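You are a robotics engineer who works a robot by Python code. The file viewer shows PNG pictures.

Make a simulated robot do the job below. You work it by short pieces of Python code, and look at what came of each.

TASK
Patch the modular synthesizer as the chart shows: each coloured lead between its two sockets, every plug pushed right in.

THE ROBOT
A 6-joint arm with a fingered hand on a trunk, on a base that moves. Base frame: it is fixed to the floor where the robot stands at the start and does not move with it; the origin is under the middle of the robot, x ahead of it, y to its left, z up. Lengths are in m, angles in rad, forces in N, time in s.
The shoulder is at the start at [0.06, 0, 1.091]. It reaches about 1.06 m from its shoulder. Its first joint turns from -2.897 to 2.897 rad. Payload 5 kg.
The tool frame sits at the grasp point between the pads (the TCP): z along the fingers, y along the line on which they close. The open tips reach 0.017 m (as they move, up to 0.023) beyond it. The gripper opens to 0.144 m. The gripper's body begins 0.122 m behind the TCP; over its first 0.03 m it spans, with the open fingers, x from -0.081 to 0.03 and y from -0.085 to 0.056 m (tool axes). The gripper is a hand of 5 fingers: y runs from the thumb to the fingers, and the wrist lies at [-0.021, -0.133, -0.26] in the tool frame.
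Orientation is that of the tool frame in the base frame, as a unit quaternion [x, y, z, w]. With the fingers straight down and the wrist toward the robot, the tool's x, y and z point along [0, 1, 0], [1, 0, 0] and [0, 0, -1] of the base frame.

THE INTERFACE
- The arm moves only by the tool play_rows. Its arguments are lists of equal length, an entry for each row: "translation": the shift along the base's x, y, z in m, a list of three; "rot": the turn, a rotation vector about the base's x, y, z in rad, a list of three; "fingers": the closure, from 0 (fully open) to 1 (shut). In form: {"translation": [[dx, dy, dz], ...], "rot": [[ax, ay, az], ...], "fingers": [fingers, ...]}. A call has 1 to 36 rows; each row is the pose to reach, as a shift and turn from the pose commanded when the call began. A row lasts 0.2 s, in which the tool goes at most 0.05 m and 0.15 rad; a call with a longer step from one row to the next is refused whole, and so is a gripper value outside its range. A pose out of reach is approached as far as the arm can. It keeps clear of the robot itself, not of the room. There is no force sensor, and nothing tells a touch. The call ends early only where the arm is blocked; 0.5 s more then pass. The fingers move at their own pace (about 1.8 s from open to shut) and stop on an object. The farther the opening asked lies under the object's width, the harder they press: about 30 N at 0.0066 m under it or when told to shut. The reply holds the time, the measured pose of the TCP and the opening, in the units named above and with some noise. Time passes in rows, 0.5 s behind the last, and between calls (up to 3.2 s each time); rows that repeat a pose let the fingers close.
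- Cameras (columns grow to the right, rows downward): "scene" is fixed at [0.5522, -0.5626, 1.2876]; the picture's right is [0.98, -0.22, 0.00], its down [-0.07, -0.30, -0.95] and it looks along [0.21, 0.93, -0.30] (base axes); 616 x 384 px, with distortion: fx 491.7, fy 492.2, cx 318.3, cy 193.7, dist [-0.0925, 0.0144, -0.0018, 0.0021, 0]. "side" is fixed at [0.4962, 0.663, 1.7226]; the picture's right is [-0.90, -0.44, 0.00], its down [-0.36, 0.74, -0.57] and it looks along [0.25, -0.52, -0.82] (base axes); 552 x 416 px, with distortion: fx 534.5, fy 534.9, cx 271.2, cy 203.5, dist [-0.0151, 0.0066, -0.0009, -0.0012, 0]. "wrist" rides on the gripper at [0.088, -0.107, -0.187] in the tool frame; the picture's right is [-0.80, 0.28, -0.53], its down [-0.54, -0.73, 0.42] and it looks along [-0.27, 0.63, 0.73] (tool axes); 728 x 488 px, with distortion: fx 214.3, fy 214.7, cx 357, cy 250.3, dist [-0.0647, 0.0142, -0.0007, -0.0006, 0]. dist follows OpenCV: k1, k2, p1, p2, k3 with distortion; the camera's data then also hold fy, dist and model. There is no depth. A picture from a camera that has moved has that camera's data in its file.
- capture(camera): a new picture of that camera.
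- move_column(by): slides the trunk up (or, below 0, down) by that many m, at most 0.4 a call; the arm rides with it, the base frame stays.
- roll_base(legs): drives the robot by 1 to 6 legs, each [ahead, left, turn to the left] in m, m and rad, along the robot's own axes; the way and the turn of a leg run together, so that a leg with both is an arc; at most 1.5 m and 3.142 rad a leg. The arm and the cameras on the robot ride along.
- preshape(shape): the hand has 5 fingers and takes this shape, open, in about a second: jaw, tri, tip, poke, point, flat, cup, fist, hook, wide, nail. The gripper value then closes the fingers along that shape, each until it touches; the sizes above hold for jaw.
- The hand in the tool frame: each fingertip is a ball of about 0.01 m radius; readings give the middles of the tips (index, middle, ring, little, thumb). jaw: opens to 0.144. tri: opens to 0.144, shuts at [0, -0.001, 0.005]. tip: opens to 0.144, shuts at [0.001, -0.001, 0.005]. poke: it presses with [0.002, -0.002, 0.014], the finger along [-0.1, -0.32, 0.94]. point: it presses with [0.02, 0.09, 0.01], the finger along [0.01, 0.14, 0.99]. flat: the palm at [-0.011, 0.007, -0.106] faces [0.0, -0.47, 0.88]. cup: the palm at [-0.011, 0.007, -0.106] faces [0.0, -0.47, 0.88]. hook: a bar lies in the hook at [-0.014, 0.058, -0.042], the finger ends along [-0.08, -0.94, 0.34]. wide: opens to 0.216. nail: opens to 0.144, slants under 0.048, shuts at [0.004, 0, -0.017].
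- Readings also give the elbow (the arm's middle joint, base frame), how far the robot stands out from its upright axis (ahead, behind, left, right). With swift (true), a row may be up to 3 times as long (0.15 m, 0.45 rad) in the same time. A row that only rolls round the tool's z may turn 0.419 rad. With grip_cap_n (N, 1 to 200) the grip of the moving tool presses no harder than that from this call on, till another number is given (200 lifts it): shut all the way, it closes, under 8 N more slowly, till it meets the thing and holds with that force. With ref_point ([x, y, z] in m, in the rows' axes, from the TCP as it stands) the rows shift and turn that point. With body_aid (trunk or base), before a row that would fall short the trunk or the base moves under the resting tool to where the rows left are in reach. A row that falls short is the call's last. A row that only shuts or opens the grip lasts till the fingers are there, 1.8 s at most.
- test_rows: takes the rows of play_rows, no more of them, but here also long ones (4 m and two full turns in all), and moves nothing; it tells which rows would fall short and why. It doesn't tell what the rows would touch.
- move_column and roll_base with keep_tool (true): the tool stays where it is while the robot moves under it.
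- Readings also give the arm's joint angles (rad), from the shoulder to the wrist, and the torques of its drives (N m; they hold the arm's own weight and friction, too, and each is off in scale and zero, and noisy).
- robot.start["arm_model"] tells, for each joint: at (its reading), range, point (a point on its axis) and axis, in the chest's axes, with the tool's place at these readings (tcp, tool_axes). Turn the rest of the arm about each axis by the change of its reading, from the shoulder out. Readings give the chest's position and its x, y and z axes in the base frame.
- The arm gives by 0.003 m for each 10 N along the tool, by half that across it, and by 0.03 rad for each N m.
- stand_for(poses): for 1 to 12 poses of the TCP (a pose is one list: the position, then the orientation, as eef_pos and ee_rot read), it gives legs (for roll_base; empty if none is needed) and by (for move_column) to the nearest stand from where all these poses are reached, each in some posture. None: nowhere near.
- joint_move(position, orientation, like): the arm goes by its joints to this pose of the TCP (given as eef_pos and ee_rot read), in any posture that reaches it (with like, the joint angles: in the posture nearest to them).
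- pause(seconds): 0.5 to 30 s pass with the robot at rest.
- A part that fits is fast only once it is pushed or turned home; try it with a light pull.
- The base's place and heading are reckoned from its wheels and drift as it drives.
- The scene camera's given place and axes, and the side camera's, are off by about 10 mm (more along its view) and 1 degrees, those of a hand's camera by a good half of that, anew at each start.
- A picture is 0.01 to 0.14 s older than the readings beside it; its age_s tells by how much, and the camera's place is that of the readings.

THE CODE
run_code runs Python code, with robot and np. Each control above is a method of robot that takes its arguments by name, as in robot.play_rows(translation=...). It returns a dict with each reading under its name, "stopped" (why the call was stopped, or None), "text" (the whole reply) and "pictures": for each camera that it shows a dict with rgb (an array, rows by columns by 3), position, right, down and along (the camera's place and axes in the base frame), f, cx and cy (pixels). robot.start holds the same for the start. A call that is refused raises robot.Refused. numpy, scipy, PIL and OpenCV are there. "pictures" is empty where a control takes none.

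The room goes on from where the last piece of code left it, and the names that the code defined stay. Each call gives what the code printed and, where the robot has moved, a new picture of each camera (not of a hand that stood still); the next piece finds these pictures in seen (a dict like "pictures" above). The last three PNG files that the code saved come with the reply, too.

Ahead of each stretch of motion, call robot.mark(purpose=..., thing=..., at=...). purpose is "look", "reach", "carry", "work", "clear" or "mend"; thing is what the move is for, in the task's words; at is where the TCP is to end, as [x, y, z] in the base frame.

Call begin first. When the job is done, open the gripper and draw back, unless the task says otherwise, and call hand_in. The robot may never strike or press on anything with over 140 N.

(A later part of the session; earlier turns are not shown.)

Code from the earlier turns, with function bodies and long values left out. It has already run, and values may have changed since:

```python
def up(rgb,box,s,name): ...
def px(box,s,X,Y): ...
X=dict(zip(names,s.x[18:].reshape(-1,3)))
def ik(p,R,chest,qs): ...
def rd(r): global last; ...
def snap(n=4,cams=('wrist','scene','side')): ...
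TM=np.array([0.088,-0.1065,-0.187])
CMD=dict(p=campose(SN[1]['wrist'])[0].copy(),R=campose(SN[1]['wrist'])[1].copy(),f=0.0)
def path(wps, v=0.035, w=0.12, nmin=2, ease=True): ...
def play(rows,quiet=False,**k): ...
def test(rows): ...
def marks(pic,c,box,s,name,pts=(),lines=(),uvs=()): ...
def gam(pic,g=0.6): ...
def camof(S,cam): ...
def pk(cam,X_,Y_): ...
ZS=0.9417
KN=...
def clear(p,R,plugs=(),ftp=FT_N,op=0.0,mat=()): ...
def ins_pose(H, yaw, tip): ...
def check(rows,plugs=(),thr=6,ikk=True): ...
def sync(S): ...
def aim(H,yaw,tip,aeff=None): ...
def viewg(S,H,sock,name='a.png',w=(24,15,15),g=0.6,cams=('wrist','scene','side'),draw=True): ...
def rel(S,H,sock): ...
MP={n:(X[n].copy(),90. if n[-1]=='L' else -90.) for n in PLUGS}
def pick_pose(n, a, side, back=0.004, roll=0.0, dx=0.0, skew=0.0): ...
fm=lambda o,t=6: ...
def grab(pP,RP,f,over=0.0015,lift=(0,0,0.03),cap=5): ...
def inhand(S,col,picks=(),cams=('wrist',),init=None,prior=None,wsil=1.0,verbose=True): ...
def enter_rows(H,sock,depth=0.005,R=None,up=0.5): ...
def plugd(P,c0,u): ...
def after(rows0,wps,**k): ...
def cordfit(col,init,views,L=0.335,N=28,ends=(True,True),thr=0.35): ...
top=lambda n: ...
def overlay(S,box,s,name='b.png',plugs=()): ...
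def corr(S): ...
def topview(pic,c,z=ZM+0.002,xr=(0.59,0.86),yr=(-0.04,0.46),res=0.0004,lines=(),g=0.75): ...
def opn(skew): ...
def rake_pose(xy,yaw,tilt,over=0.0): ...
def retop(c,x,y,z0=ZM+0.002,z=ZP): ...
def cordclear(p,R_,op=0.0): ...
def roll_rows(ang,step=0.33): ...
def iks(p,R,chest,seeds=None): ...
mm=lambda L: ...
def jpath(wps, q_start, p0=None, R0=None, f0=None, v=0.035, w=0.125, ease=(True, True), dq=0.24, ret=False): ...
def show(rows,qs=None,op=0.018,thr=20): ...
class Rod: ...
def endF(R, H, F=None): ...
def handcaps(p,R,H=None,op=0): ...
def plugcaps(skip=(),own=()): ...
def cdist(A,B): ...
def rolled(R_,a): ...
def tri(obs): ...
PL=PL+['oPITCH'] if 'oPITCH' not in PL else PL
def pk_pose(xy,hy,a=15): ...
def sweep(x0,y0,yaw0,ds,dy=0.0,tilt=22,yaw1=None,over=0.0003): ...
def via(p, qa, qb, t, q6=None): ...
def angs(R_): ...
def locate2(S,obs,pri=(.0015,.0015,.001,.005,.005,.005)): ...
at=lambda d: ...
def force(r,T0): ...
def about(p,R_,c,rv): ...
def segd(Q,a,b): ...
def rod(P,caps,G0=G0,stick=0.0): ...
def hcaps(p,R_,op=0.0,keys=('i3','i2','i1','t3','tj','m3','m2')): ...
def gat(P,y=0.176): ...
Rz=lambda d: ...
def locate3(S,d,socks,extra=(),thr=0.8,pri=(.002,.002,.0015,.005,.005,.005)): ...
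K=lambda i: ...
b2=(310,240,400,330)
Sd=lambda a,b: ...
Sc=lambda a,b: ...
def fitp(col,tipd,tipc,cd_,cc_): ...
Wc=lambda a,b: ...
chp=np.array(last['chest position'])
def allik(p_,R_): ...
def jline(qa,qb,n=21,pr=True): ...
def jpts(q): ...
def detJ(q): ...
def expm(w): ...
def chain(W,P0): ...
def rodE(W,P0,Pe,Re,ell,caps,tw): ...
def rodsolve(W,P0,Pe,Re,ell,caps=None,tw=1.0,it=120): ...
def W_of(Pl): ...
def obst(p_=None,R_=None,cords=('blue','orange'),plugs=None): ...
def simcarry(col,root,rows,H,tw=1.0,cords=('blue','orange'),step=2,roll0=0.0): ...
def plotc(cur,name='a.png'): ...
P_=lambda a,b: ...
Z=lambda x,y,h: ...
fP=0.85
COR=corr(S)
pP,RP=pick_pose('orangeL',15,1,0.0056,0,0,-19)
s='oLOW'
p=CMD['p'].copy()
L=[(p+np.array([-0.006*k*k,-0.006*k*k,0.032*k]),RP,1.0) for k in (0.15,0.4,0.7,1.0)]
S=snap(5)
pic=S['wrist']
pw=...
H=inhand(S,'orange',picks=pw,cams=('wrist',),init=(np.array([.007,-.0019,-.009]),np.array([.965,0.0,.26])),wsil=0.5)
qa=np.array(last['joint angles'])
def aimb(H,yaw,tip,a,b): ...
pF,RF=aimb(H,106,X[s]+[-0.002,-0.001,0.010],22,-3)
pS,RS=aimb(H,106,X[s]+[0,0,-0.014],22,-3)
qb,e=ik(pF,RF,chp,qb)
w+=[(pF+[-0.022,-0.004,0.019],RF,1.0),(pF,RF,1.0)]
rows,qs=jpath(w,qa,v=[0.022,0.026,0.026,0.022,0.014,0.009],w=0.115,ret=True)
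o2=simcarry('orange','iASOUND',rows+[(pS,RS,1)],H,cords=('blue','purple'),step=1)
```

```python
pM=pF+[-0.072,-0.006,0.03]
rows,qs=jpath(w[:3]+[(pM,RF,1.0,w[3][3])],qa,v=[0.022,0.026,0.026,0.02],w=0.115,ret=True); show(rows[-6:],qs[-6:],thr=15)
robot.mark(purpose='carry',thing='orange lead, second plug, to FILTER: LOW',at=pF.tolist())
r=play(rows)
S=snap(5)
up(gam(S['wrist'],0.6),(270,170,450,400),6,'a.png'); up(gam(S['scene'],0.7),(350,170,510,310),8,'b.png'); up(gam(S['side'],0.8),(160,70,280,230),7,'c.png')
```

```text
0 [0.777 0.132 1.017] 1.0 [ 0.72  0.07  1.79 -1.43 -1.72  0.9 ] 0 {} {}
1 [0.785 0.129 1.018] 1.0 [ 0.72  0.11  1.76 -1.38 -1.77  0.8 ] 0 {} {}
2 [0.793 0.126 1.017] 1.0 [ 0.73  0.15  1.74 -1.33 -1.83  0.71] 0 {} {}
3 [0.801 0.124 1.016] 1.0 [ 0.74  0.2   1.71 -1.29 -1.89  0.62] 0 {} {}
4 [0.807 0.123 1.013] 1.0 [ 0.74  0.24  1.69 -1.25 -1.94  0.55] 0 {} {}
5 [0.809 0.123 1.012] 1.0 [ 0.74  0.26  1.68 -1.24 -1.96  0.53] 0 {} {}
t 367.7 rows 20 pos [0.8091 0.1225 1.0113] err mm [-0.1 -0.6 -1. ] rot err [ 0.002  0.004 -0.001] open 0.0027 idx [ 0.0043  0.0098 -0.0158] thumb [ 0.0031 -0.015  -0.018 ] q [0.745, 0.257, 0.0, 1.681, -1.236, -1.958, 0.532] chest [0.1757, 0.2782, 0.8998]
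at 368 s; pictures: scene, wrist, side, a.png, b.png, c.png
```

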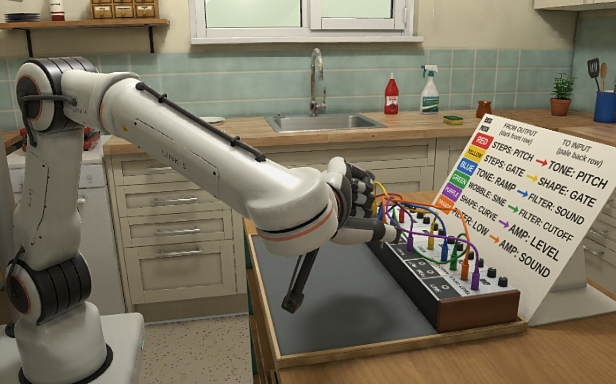

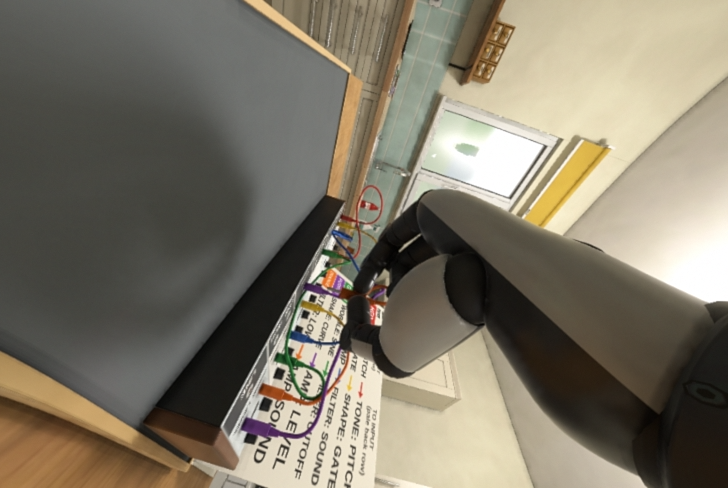

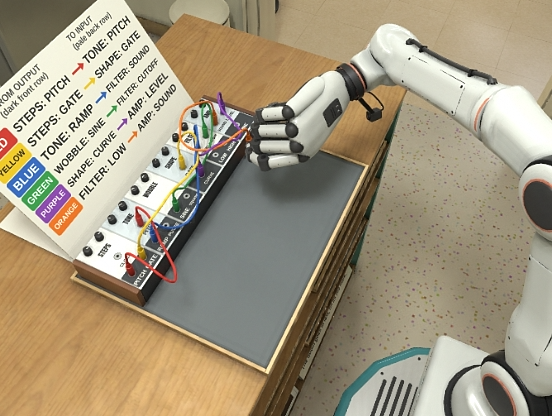

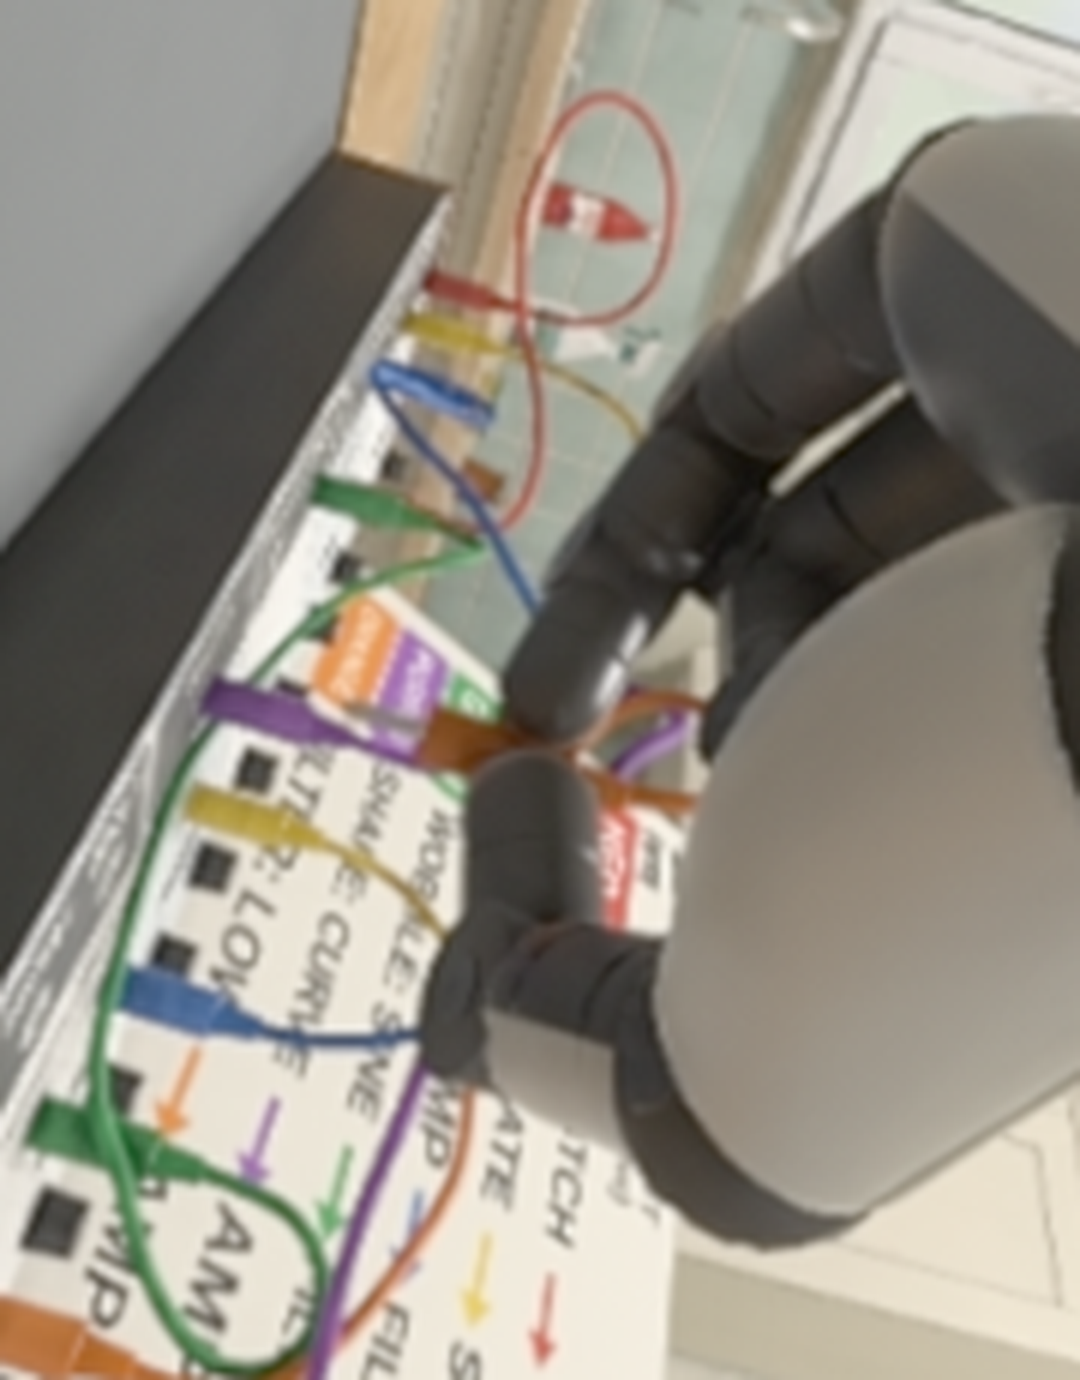

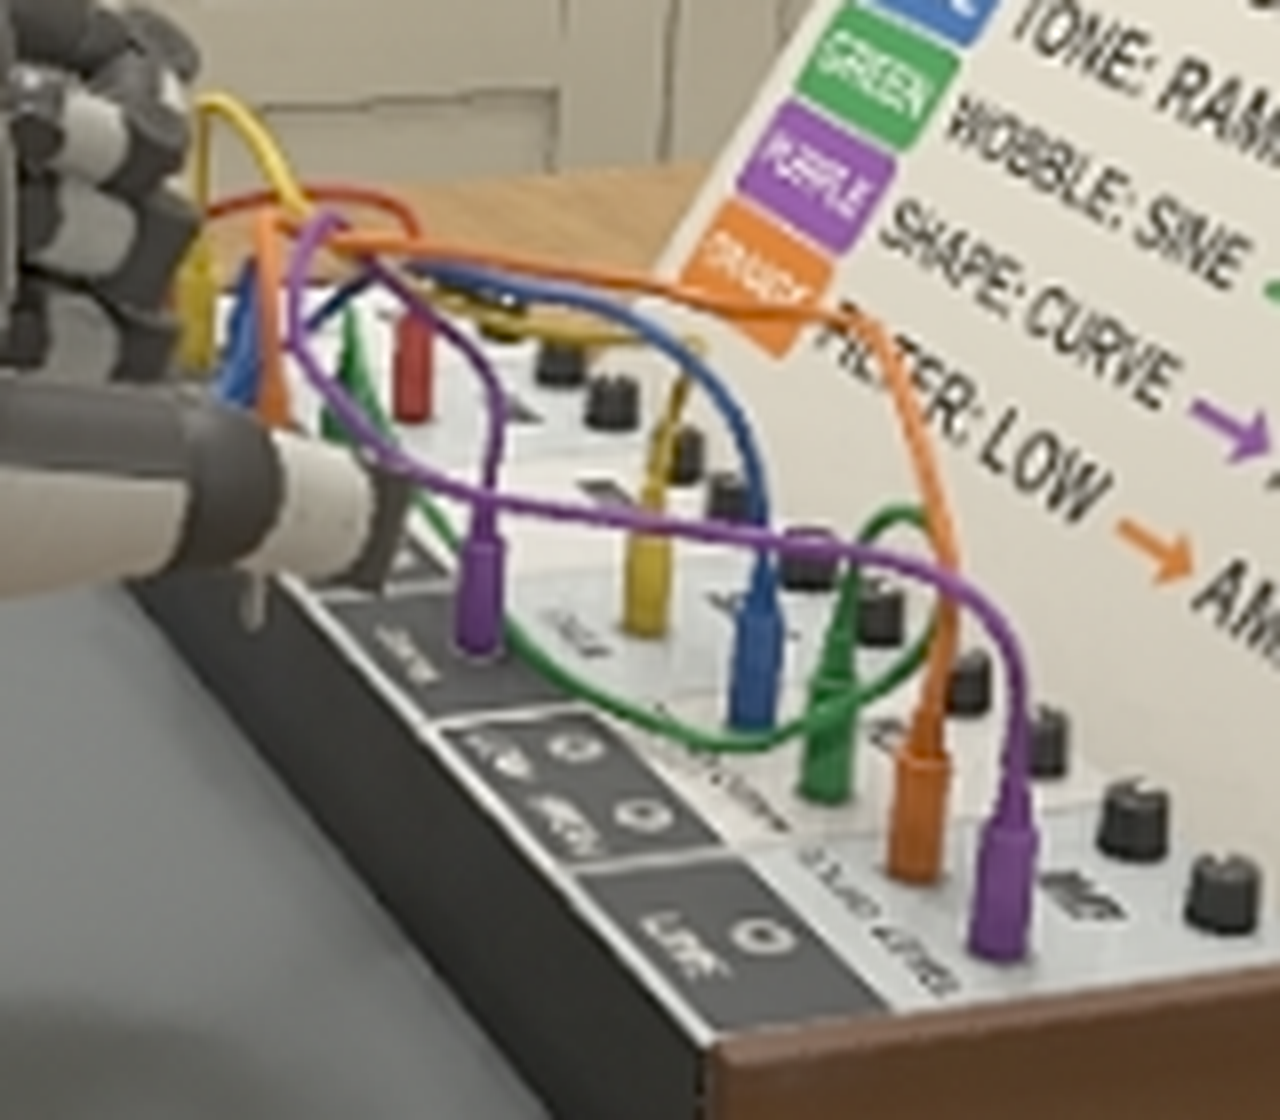

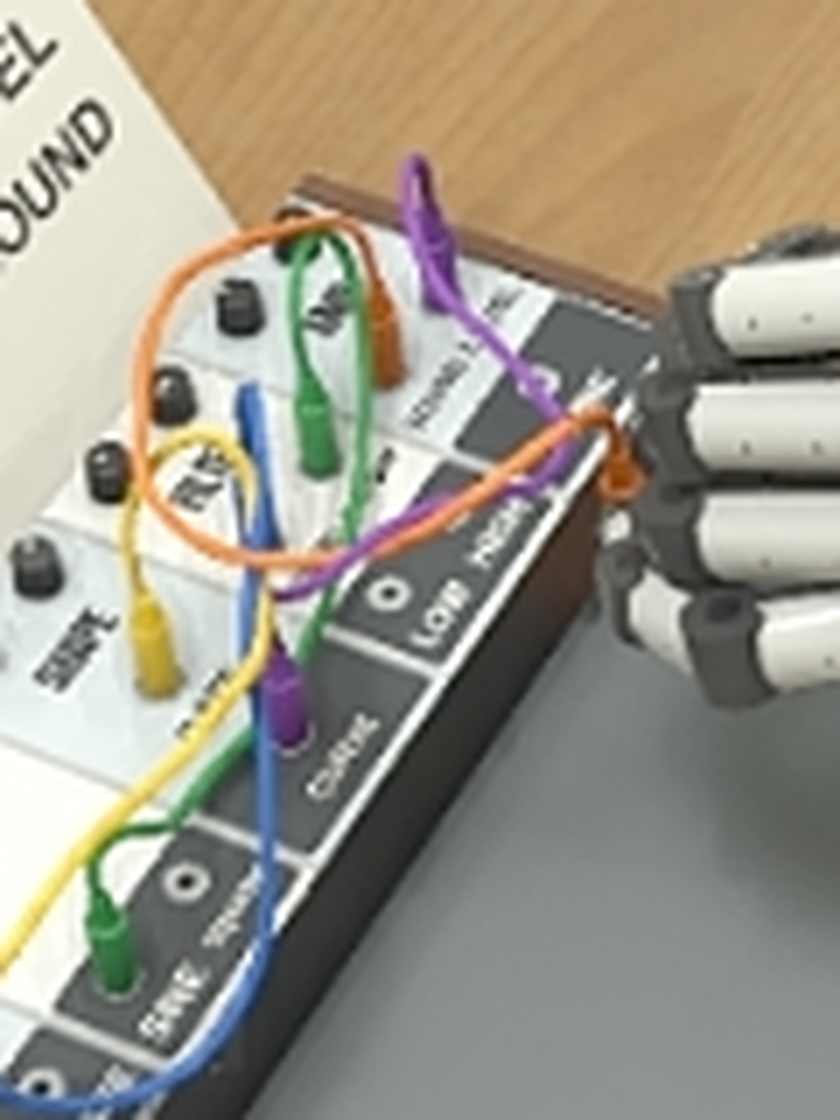

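```python
bx=(235,240,375,450); cw=camof(S,'wrist')
marks(dict(rgb=gam(S['wrist'],0.55)),cw,bx,6.5,'b.png',pts=[X[n]+[0,0,h] for n in PL for h in (0,0.026)]+[X[n] for n in ('oLINE','oHIGH','oLOW')]+[np.array(k)+[0,0,0.007] for k in KN])
viewg(S,H,s,w=(24,18,16))
```

```text
at 368 s; pictures: b.png, a.png
```

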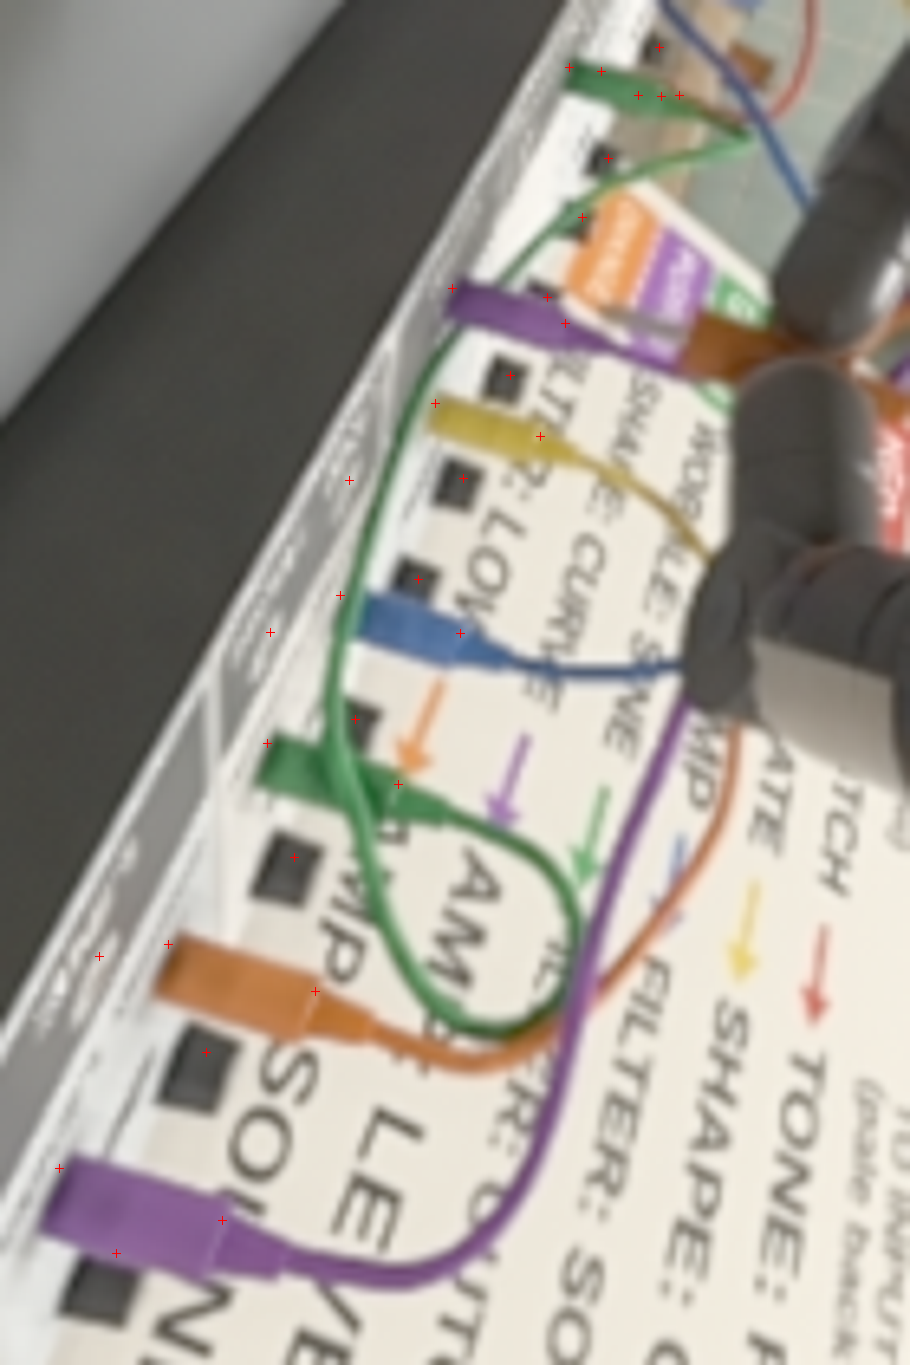

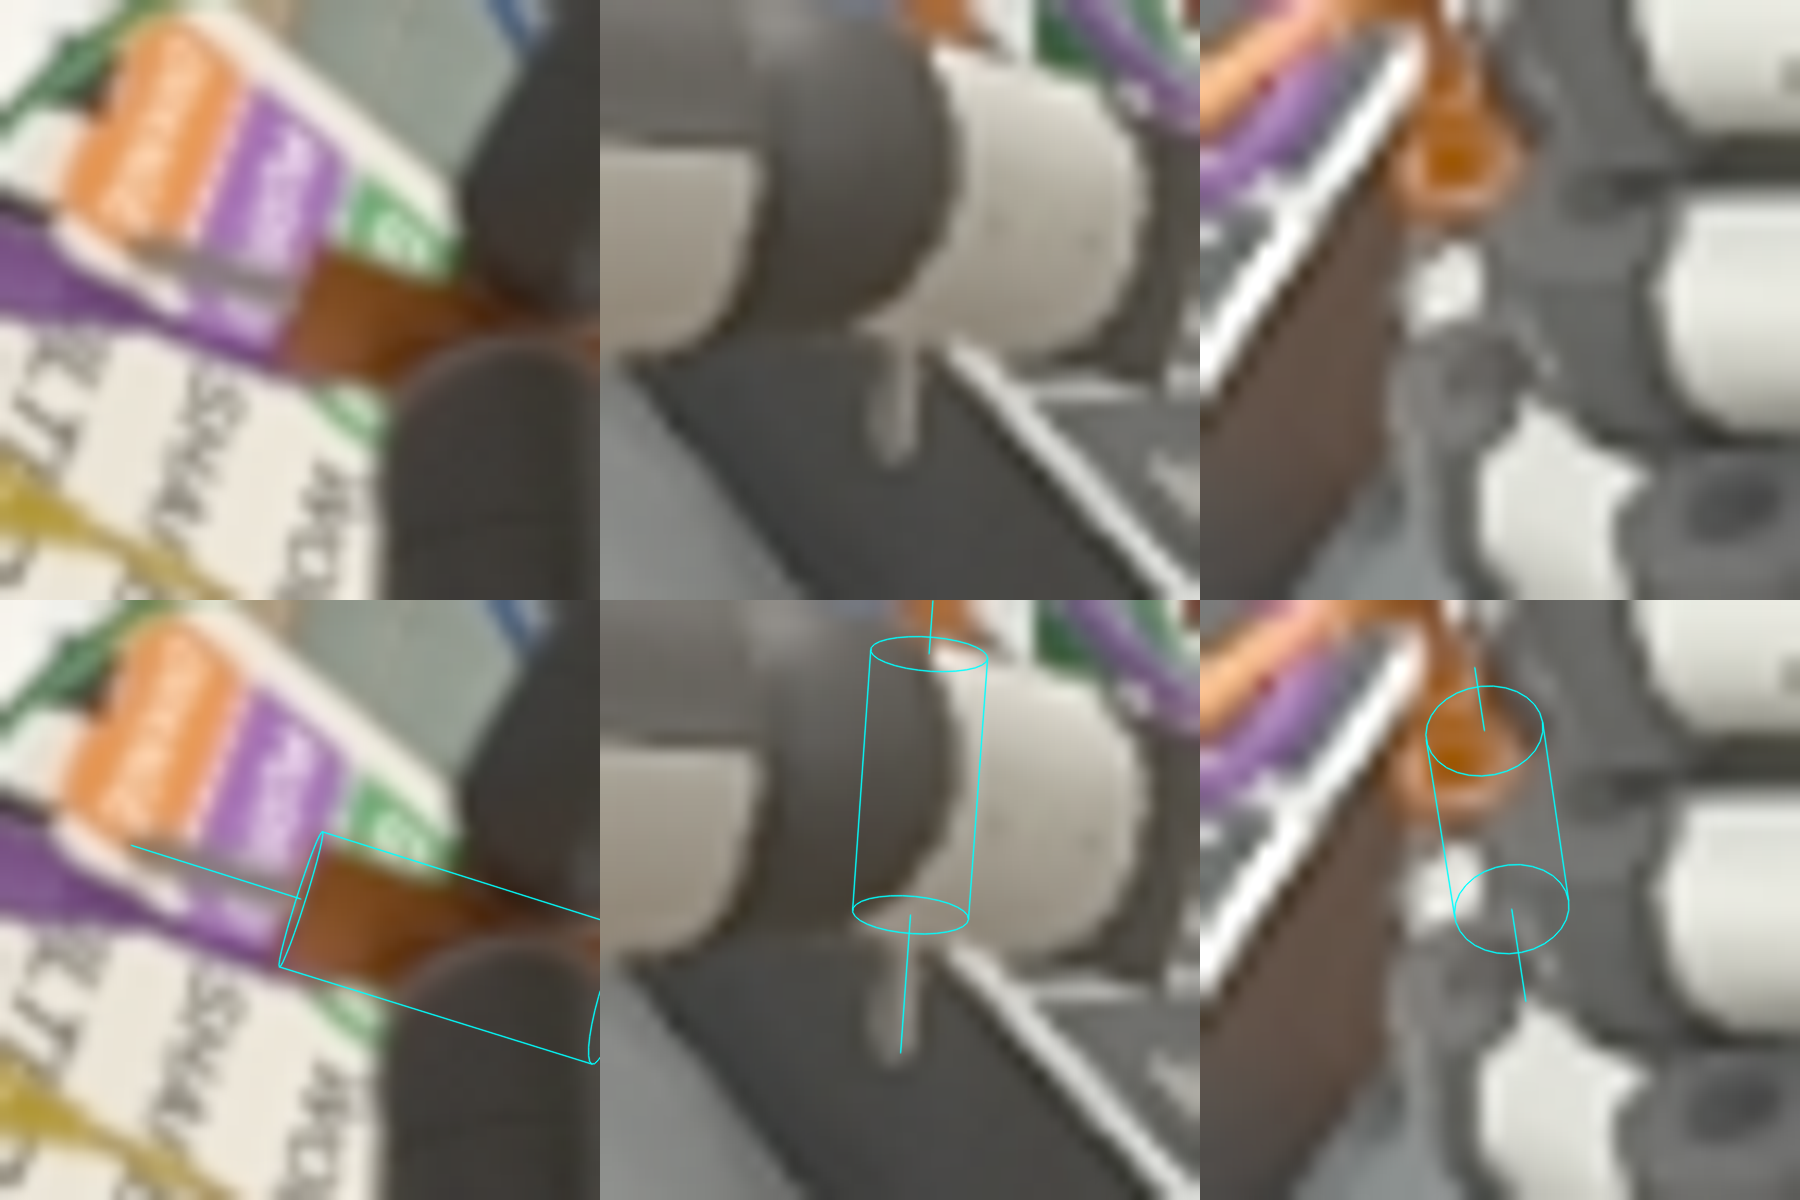

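```python
P_=lambda a,b:px(bx,6.5,a,b); T_=np.array([0,0,0.026])
obs=[(X['iLEVEL'],P_(57,1193),0.5,'lvB'),(X['iLEVEL']+T_,P_(219,1243),0.5,'lvT'),(X['iASOUND'],P_(167,964),0.5,'asB'),(X['iASOUND']+T_,P_(314,1009),0.5,'asT'),(X['iCUTOFF'],P_(265,759),0.5,'cB'),(X['iCUTOFF']+T_,P_(396,797),0.5,'cT'),(X['iGATE'],P_(432,413),0.5,'gB'),(X['oCURVE'],P_(452,298),0.5,'cvB'),(X['oSINE'],P_(570,73),0.6,'sB'),(K(1),P_(197,1069),0.5,'k1'),(K(2),P_(286,870),0.5,'k2'),(K(5),P_(457,484),0.5,'k5'),(K(6),P_(504,379),0.5,'k6')]
locate2(S,obs,pri=(.0025,.0025,.0015,.005,.005,.005)); COR=corr(S)
pw=[('wrist',.027,pk('wrist',128,255),0.5),('wrist',.013,pk('wrist',300,306),0.4),('scene',.027,pk('scene',892,464),0.4),('scene',-.018,pk('scene',935,10),0.8),('side',-.013,pk('side',1457,166),0.4)]
H2=inhand(S,'orange',picks=pw,cams=(),init=H,prior=np.array([.002,.0015,.002,.12,.06]))
viewg(S,H2,s,w=(24,18,16)); rel(S,H2,s)
```

```text
locate [-0.4  2.5 -1.4  4.6 -7.9 -0.3] sd [1.  0.5 0.8 3.  7.4 4. ] {'lvB': [-0.4, -0.3], 'lvT': [0.2, 0.1], 'asB': [-0.3, -0.2], 'asT': [-0.2, 0.2], 'cB': [-0.2, -0.3], 'cT': [0.0, 0.4], 'gB': [0.0, -0.2], 'cvB': [-0.3, -0.2], 'sB': [-0.5, 0.0], 'k1': [0.7, -0.1], 'k2': [0.6, 0.0], 'k5': [0.3, 0.3], 'k6': [0.3, 0.3]}
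centre [ 7.6 -3.2 -9.1] a 15.1 b -7.2 tip [33.5 -6.6 -2.1] pick res [[-0.0, -0.0], [-0.2, 0.0], [-0.1, -0.2], [-0.3, -0.3], [0.1, -0.1]]
tip-socket [-75.4   -7.58  38.31] lean deg [-5.2 -5.6] hand-cmd [-1.3  0.5 -1.7]
at 368 s; pictures: a.png
```

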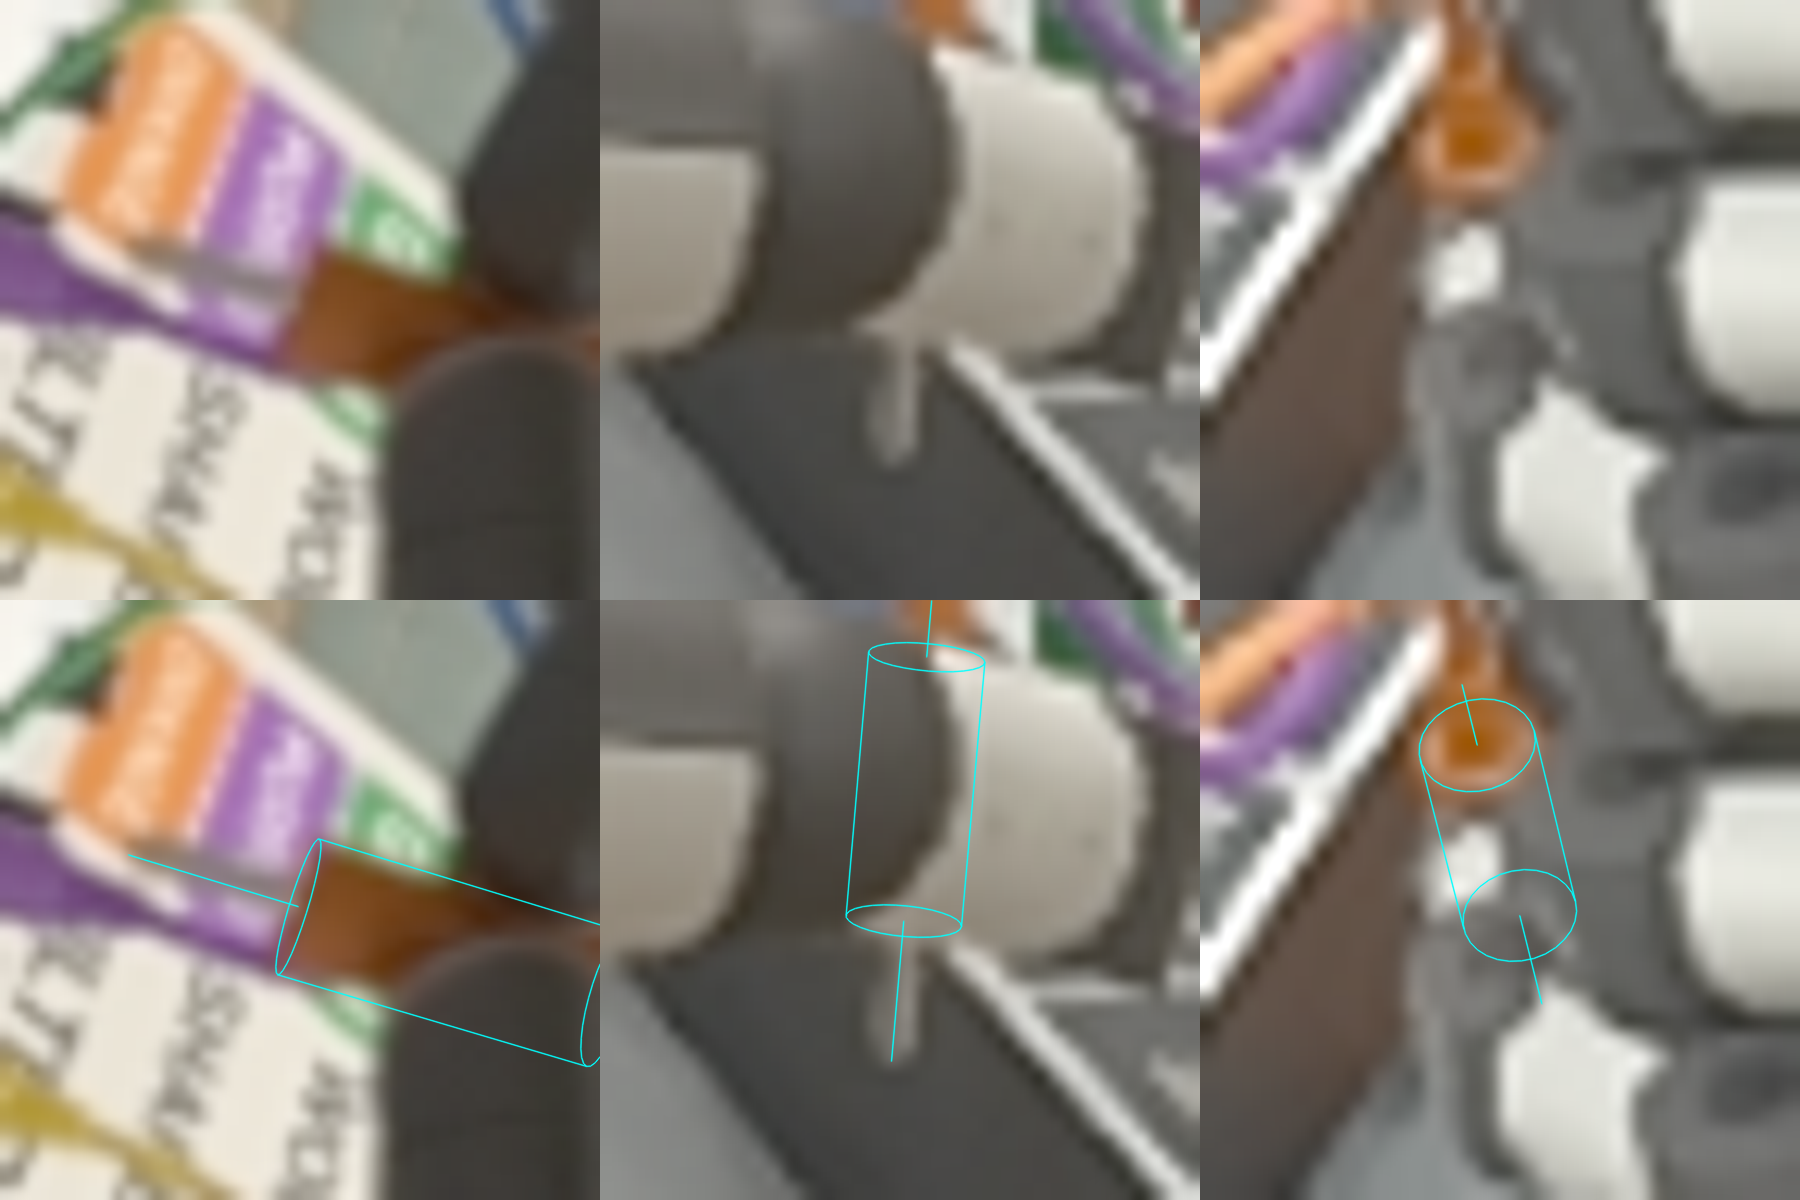

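```python
H=H2; sync(S)
pF,RF=aimb(H,106,X[s]+[-0.001,0,0.009],21.5,-6); pS,RS=aimb(H,106,X[s]+[0,0,-0.018],21.5,-6); print((pS+RS@TM).round(3),fm(clear(pS,RS,PL),20))
rows=path([(pF+[-0.055,-0.005,0.010],RF,1.0),(pF+[-0.022,-0.002,0.003],RF,1.0),(pF,RF,1.0)],v=[0.014,0.014,0.009]); check(rows,PL,thr=12)
r=play(rows)
S=snap(5)
bx=(280,240,420,450); cw=camof(S,'wrist')
marks(dict(rgb=gam(S['wrist'],0.55)),cw,bx,6.5,'b.png',pts=[X[n]+[0,0,h] for n in PL for h in (0,0.026)]+[X[n] for n in ('oLINE','oHIGH','oLOW')]+[np.array(k)+[0,0,0.007] for k in KN])
pic=S['wrist']; pic['orig']={k:np.array(pic[k]) for k in('position','right','down','along')}; pic['position']=pic['orig']['position']+COR
viewg(S,H,s,w=(24,20,16)); rel(S,H,s)
```

```text
[ 0.714 -0.028  0.93 ] {'mat': (15.3, 'cam'), 'case': (3.3, 'tj'), 'oCURVE': (13.0, 'i2')}
rows 9 near {}
q end [ 0.65  0.44  1.52 -1.21 -1.87  0.51  0.  ] min|q6| 1.87 max step [0.02 0.03 0.03 0.01 0.02 0.01] ikerr 0.0
t 370.3 rows 9 pos [0.8843 0.1291 0.9821] err mm [ 1.7 -0.6  0.6] rot err [-0.005  0.003  0.003] open 0.0019 idx [ 0.0043  0.0098 -0.0158] thumb [ 0.0031 -0.015  -0.018 ] q [0.656, 0.442, 0.0, 1.515, -1.218, -1.868, 0.522] chest [0.177, 0.2781, 0.9004]
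tip-socket [1.32 1.68 8.04] lean deg [-6.1 -3.1] hand-cmd [ 2.5  1.8 -1.1]
at 370 s; pictures: scene, wrist, side, b.png, a.png
```

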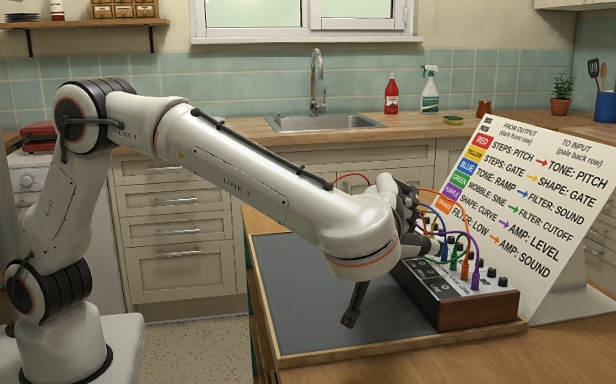

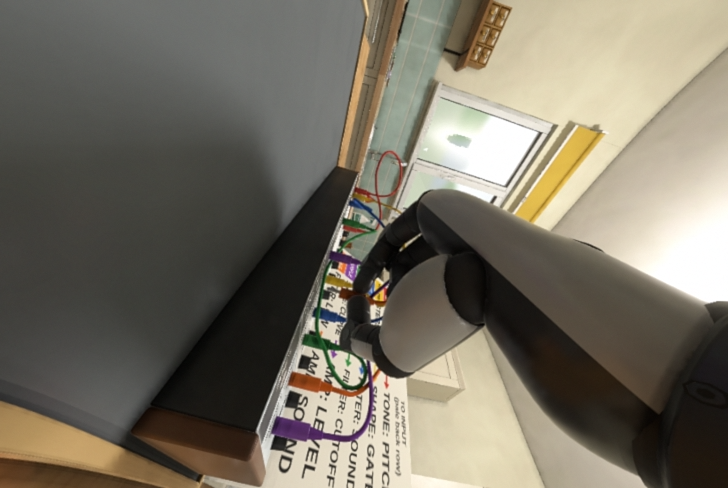

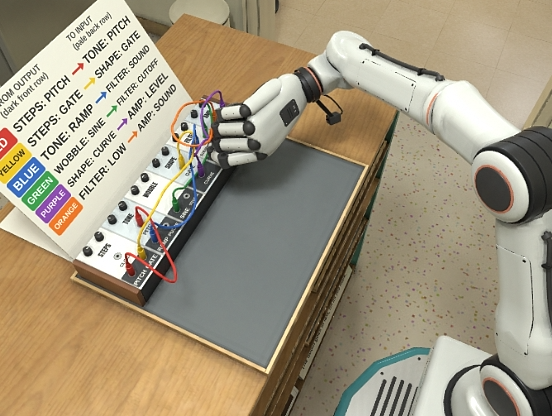

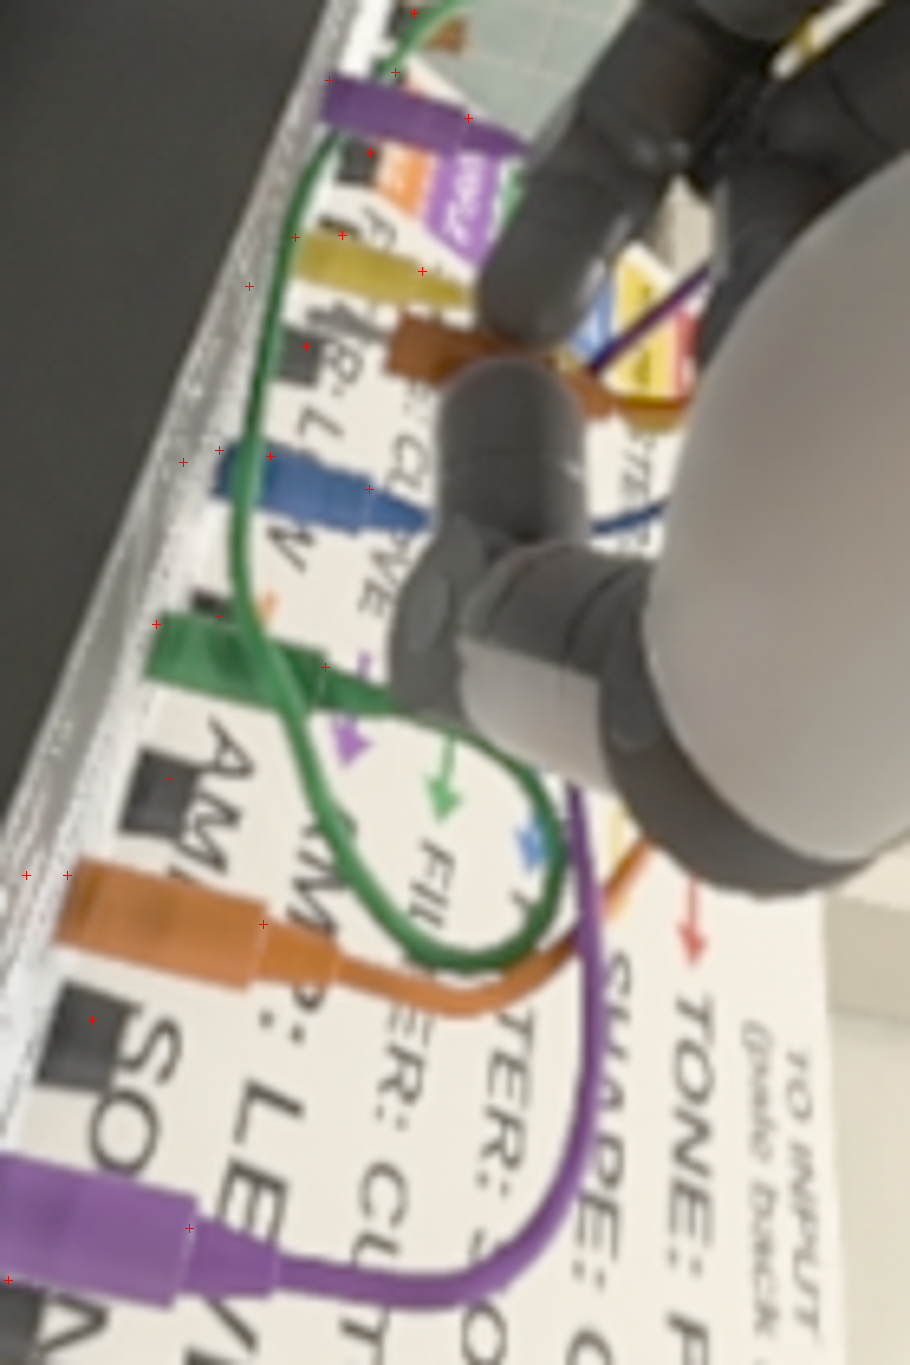

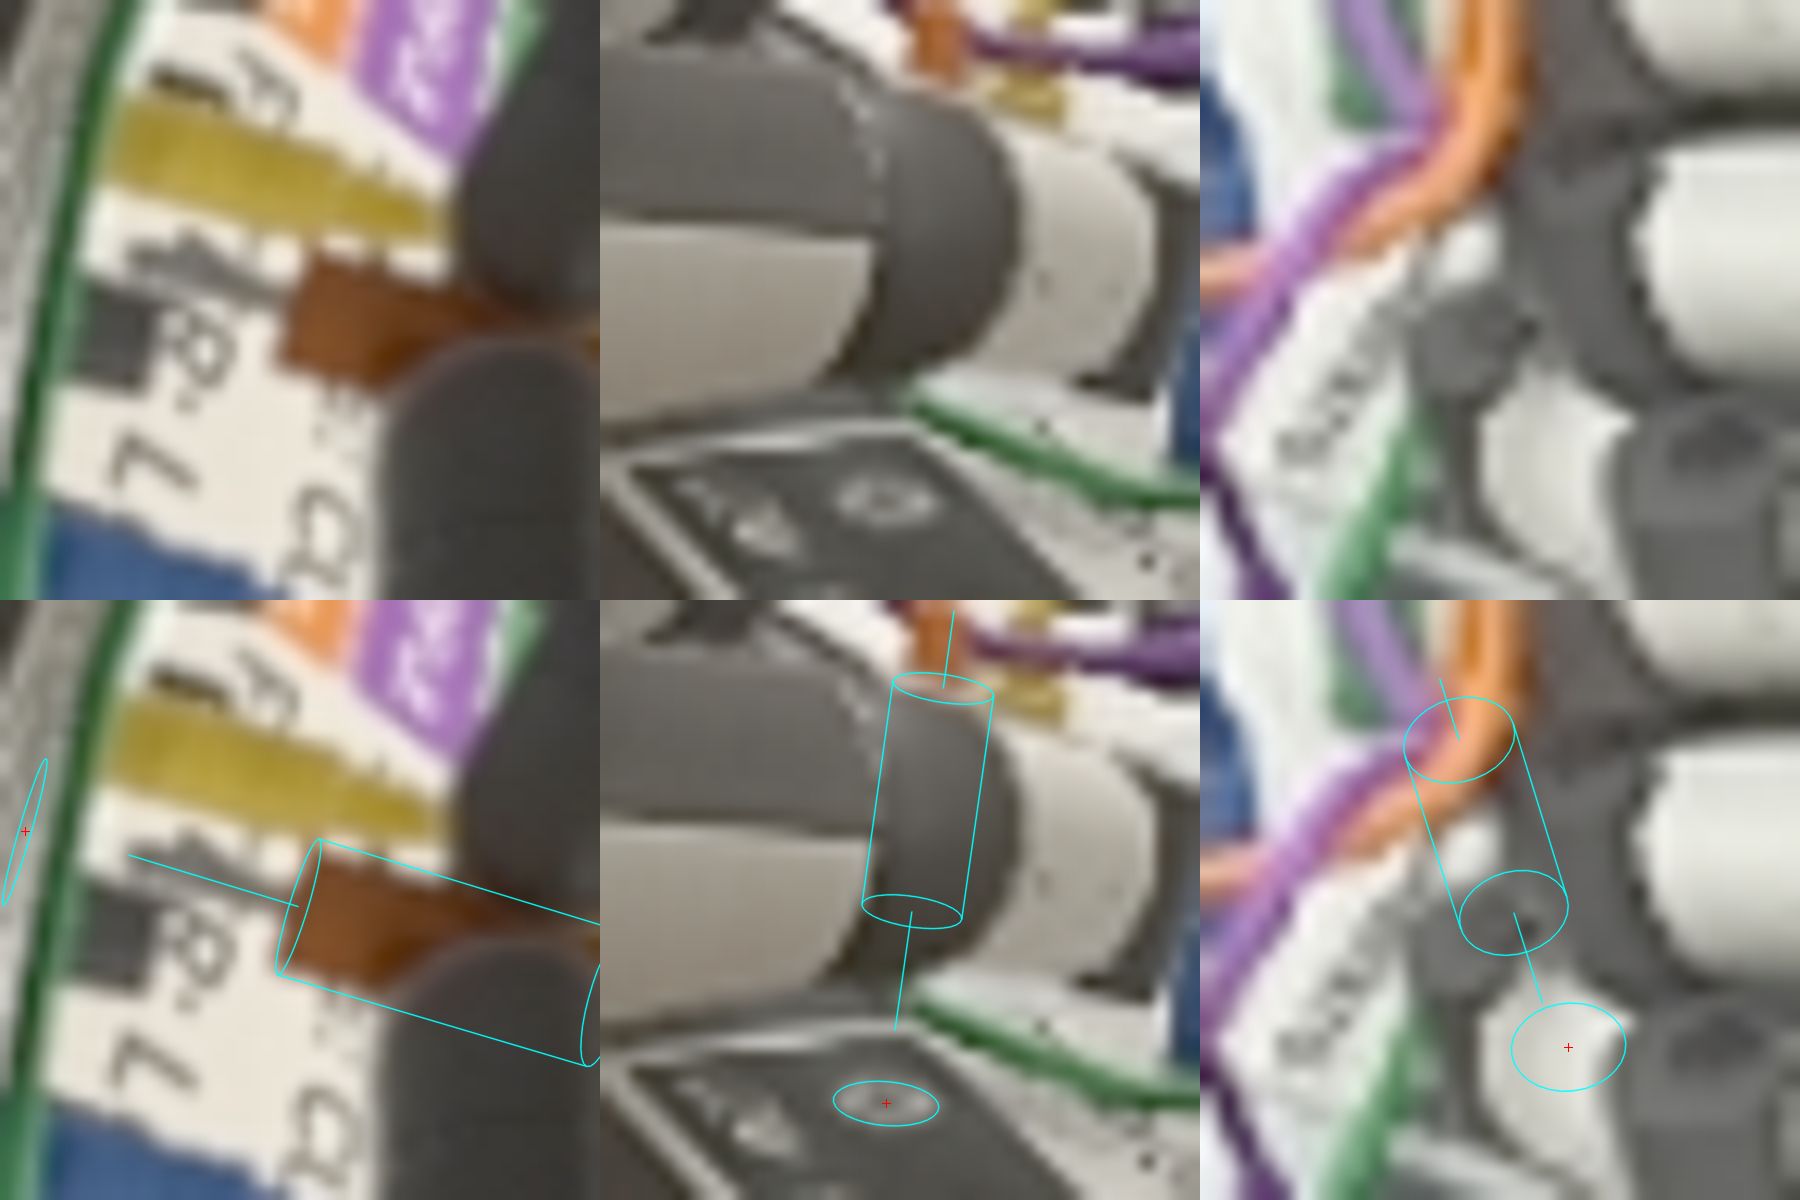

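```python
P_=lambda a,b:px(bx,6.5,a,b)
obs=[(X['iLEVEL']+T_,P_(186,1251),0.5,'lvT'),(X['iASOUND'],P_(67,900),0.5,'asB'),(X['iASOUND']+T_,P_(257,946),0.5,'asT'),(X['iCUTOFF'],P_(153,643),0.5,'cB'),(X['iCUTOFF']+T_,P_(320,682),0.5,'cT'),(X['iFSOUND'],P_(217,468),0.5,'fB'),(X['iFSOUND']+T_,P_(367,505),0.6,'fT'),(X['iGATE']+T_,P_(419,285),0.6,'gT'),(X['oCURVE'],P_(326,97),0.5,'cvB'),(X['oCURVE']+T_,P_(466,130),0.6,'cvT'),(K(1),P_(82,1038),0.5,'k1'),(K(2),P_(160,795),0.5,'k2')]
locate2(S,obs,pri=(.0025,.0025,.0015,.005,.005,.005)); COR=corr(S)
pw=[('wrist',.027,pk('wrist',126,257),0.5),('wrist',.013,pk('wrist',298,306),0.4),('scene',-.018,pk('scene',940,42),0.5)]
H2=inhand(S,'orange',picks=pw,cams=(),init=H,prior=np.array([.001,.001,.001,.05,.04]))
rel(S,H,s); rel(S,H2,s); viewg(S,H2,s,w=(24,20,16),cams=('wrist','scene'))
```

```text
locate [-2.1  1.8 -0.2  0.8 -2.9  0.6] sd [0.7 0.3 0.2 2.9 5.3 4.2] {'lvT': [-0.2, 0.2], 'asB': [-0.6, -0.5], 'asT': [0.3, -0.0], 'cB': [-0.1, -0.1], 'cT': [0.2, 0.6], 'fB': [-0.3, -0.3], 'fT': [-0.2, 0.1], 'gT': [-0.0, 0.1], 'cvB': [-0.0, -0.3], 'cvT': [-0.2, 0.6], 'k1': [0.8, -0.0], 'k2': [0.7, -0.0]}
centre [ 7.6 -3.4 -9. ] a 15.0 b -7.2 tip [33.5 -6.7 -2.1] pick res [[0.1, -0.1], [-0.1, 0.1], [-0.1, -0.2]]
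tip-socket [-0.31  0.99  9.13] lean deg [-5.9 -3. ] hand-cmd [0.8 1.1 0.1]
tip-socket [-0.3   0.87  9.08] lean deg [-6.  -3.1] hand-cmd [0.8 1.1 0.1]
at 370 s; pictures: a.png
```

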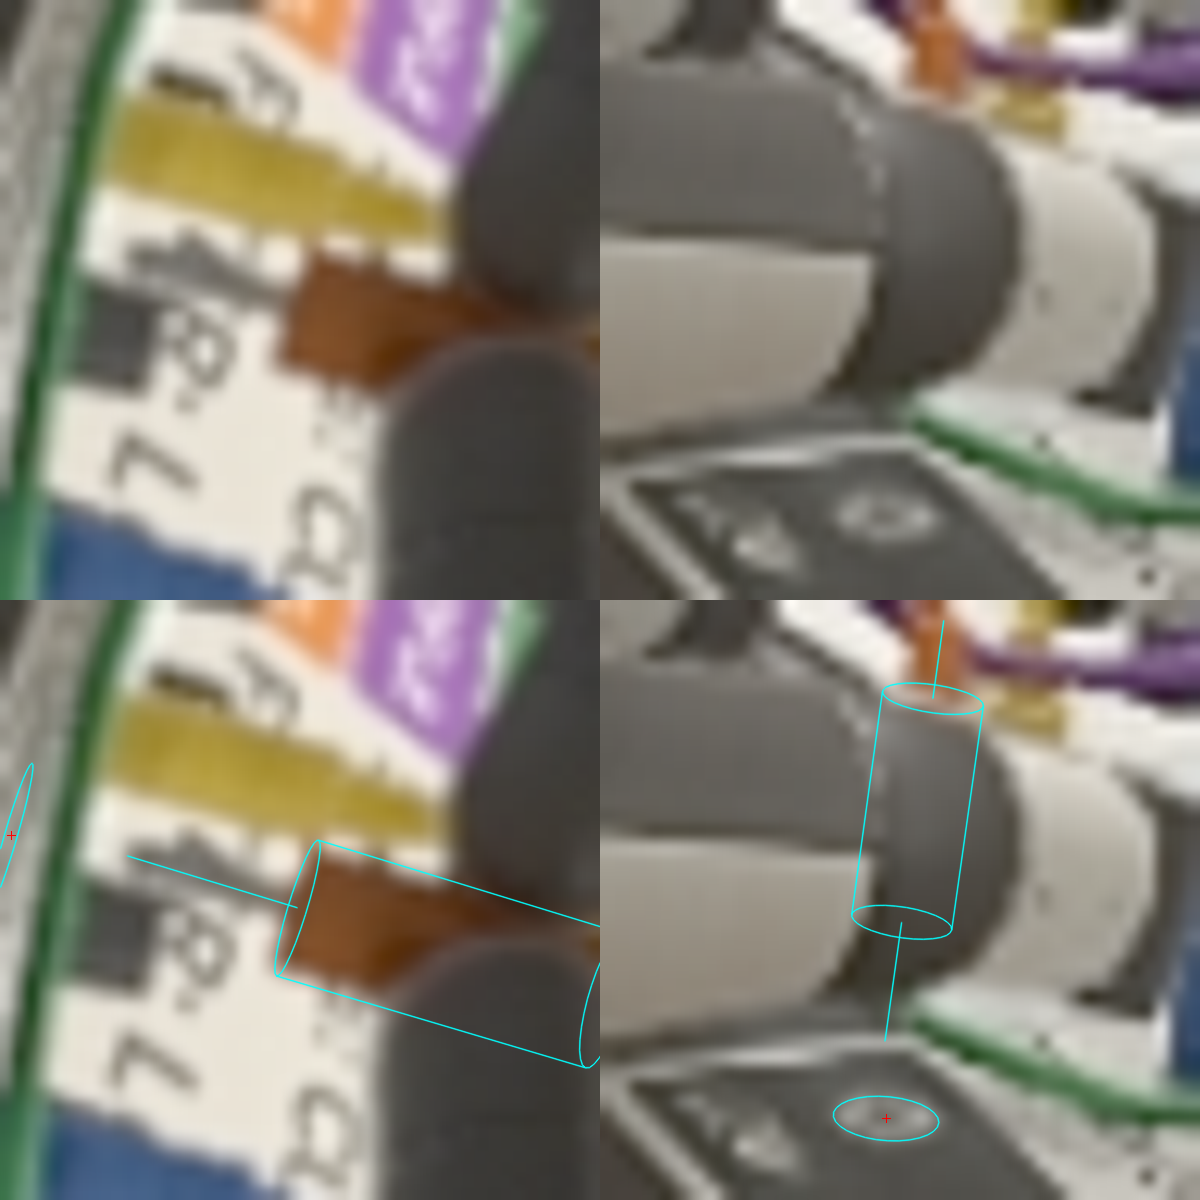

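```python
H=H2; sync(S); R=CMD['R'].copy(); T0=np.array(S['r']['joint torques'])
rows,upr=enter_rows(H,s); rows.append((upr+[0,0,-0.0075],R,1))
robot.mark(purpose='work',thing='push the orange plug into FILTER: LOW',at=(upr-[0,0,0.014]).tolist())
r=play(rows); print(force(r,T0))
S=snap(4); cw=camof(S,'wrist')
up(gam(S['wrist'],0.5),b2,13,'b.png')
```

```text
t 371.9 rows 6 pos [0.8809 0.1254 0.9659] err mm [ 0.  -3.   0.9] rot err [-0.004  0.001 -0.001] open 0.0019 idx [ 0.0043  0.0098 -0.0158] thumb [ 0.0031 -0.015  -0.018 ] q [0.663, 0.456, 0.0, 1.536, -1.222, -1.862, 0.485] chest [0.1769, 0.2781, 0.9004]
[-1.9277 -0.1226  3.5509]
at 372 s; pictures: scene, wrist, side, b.png
```

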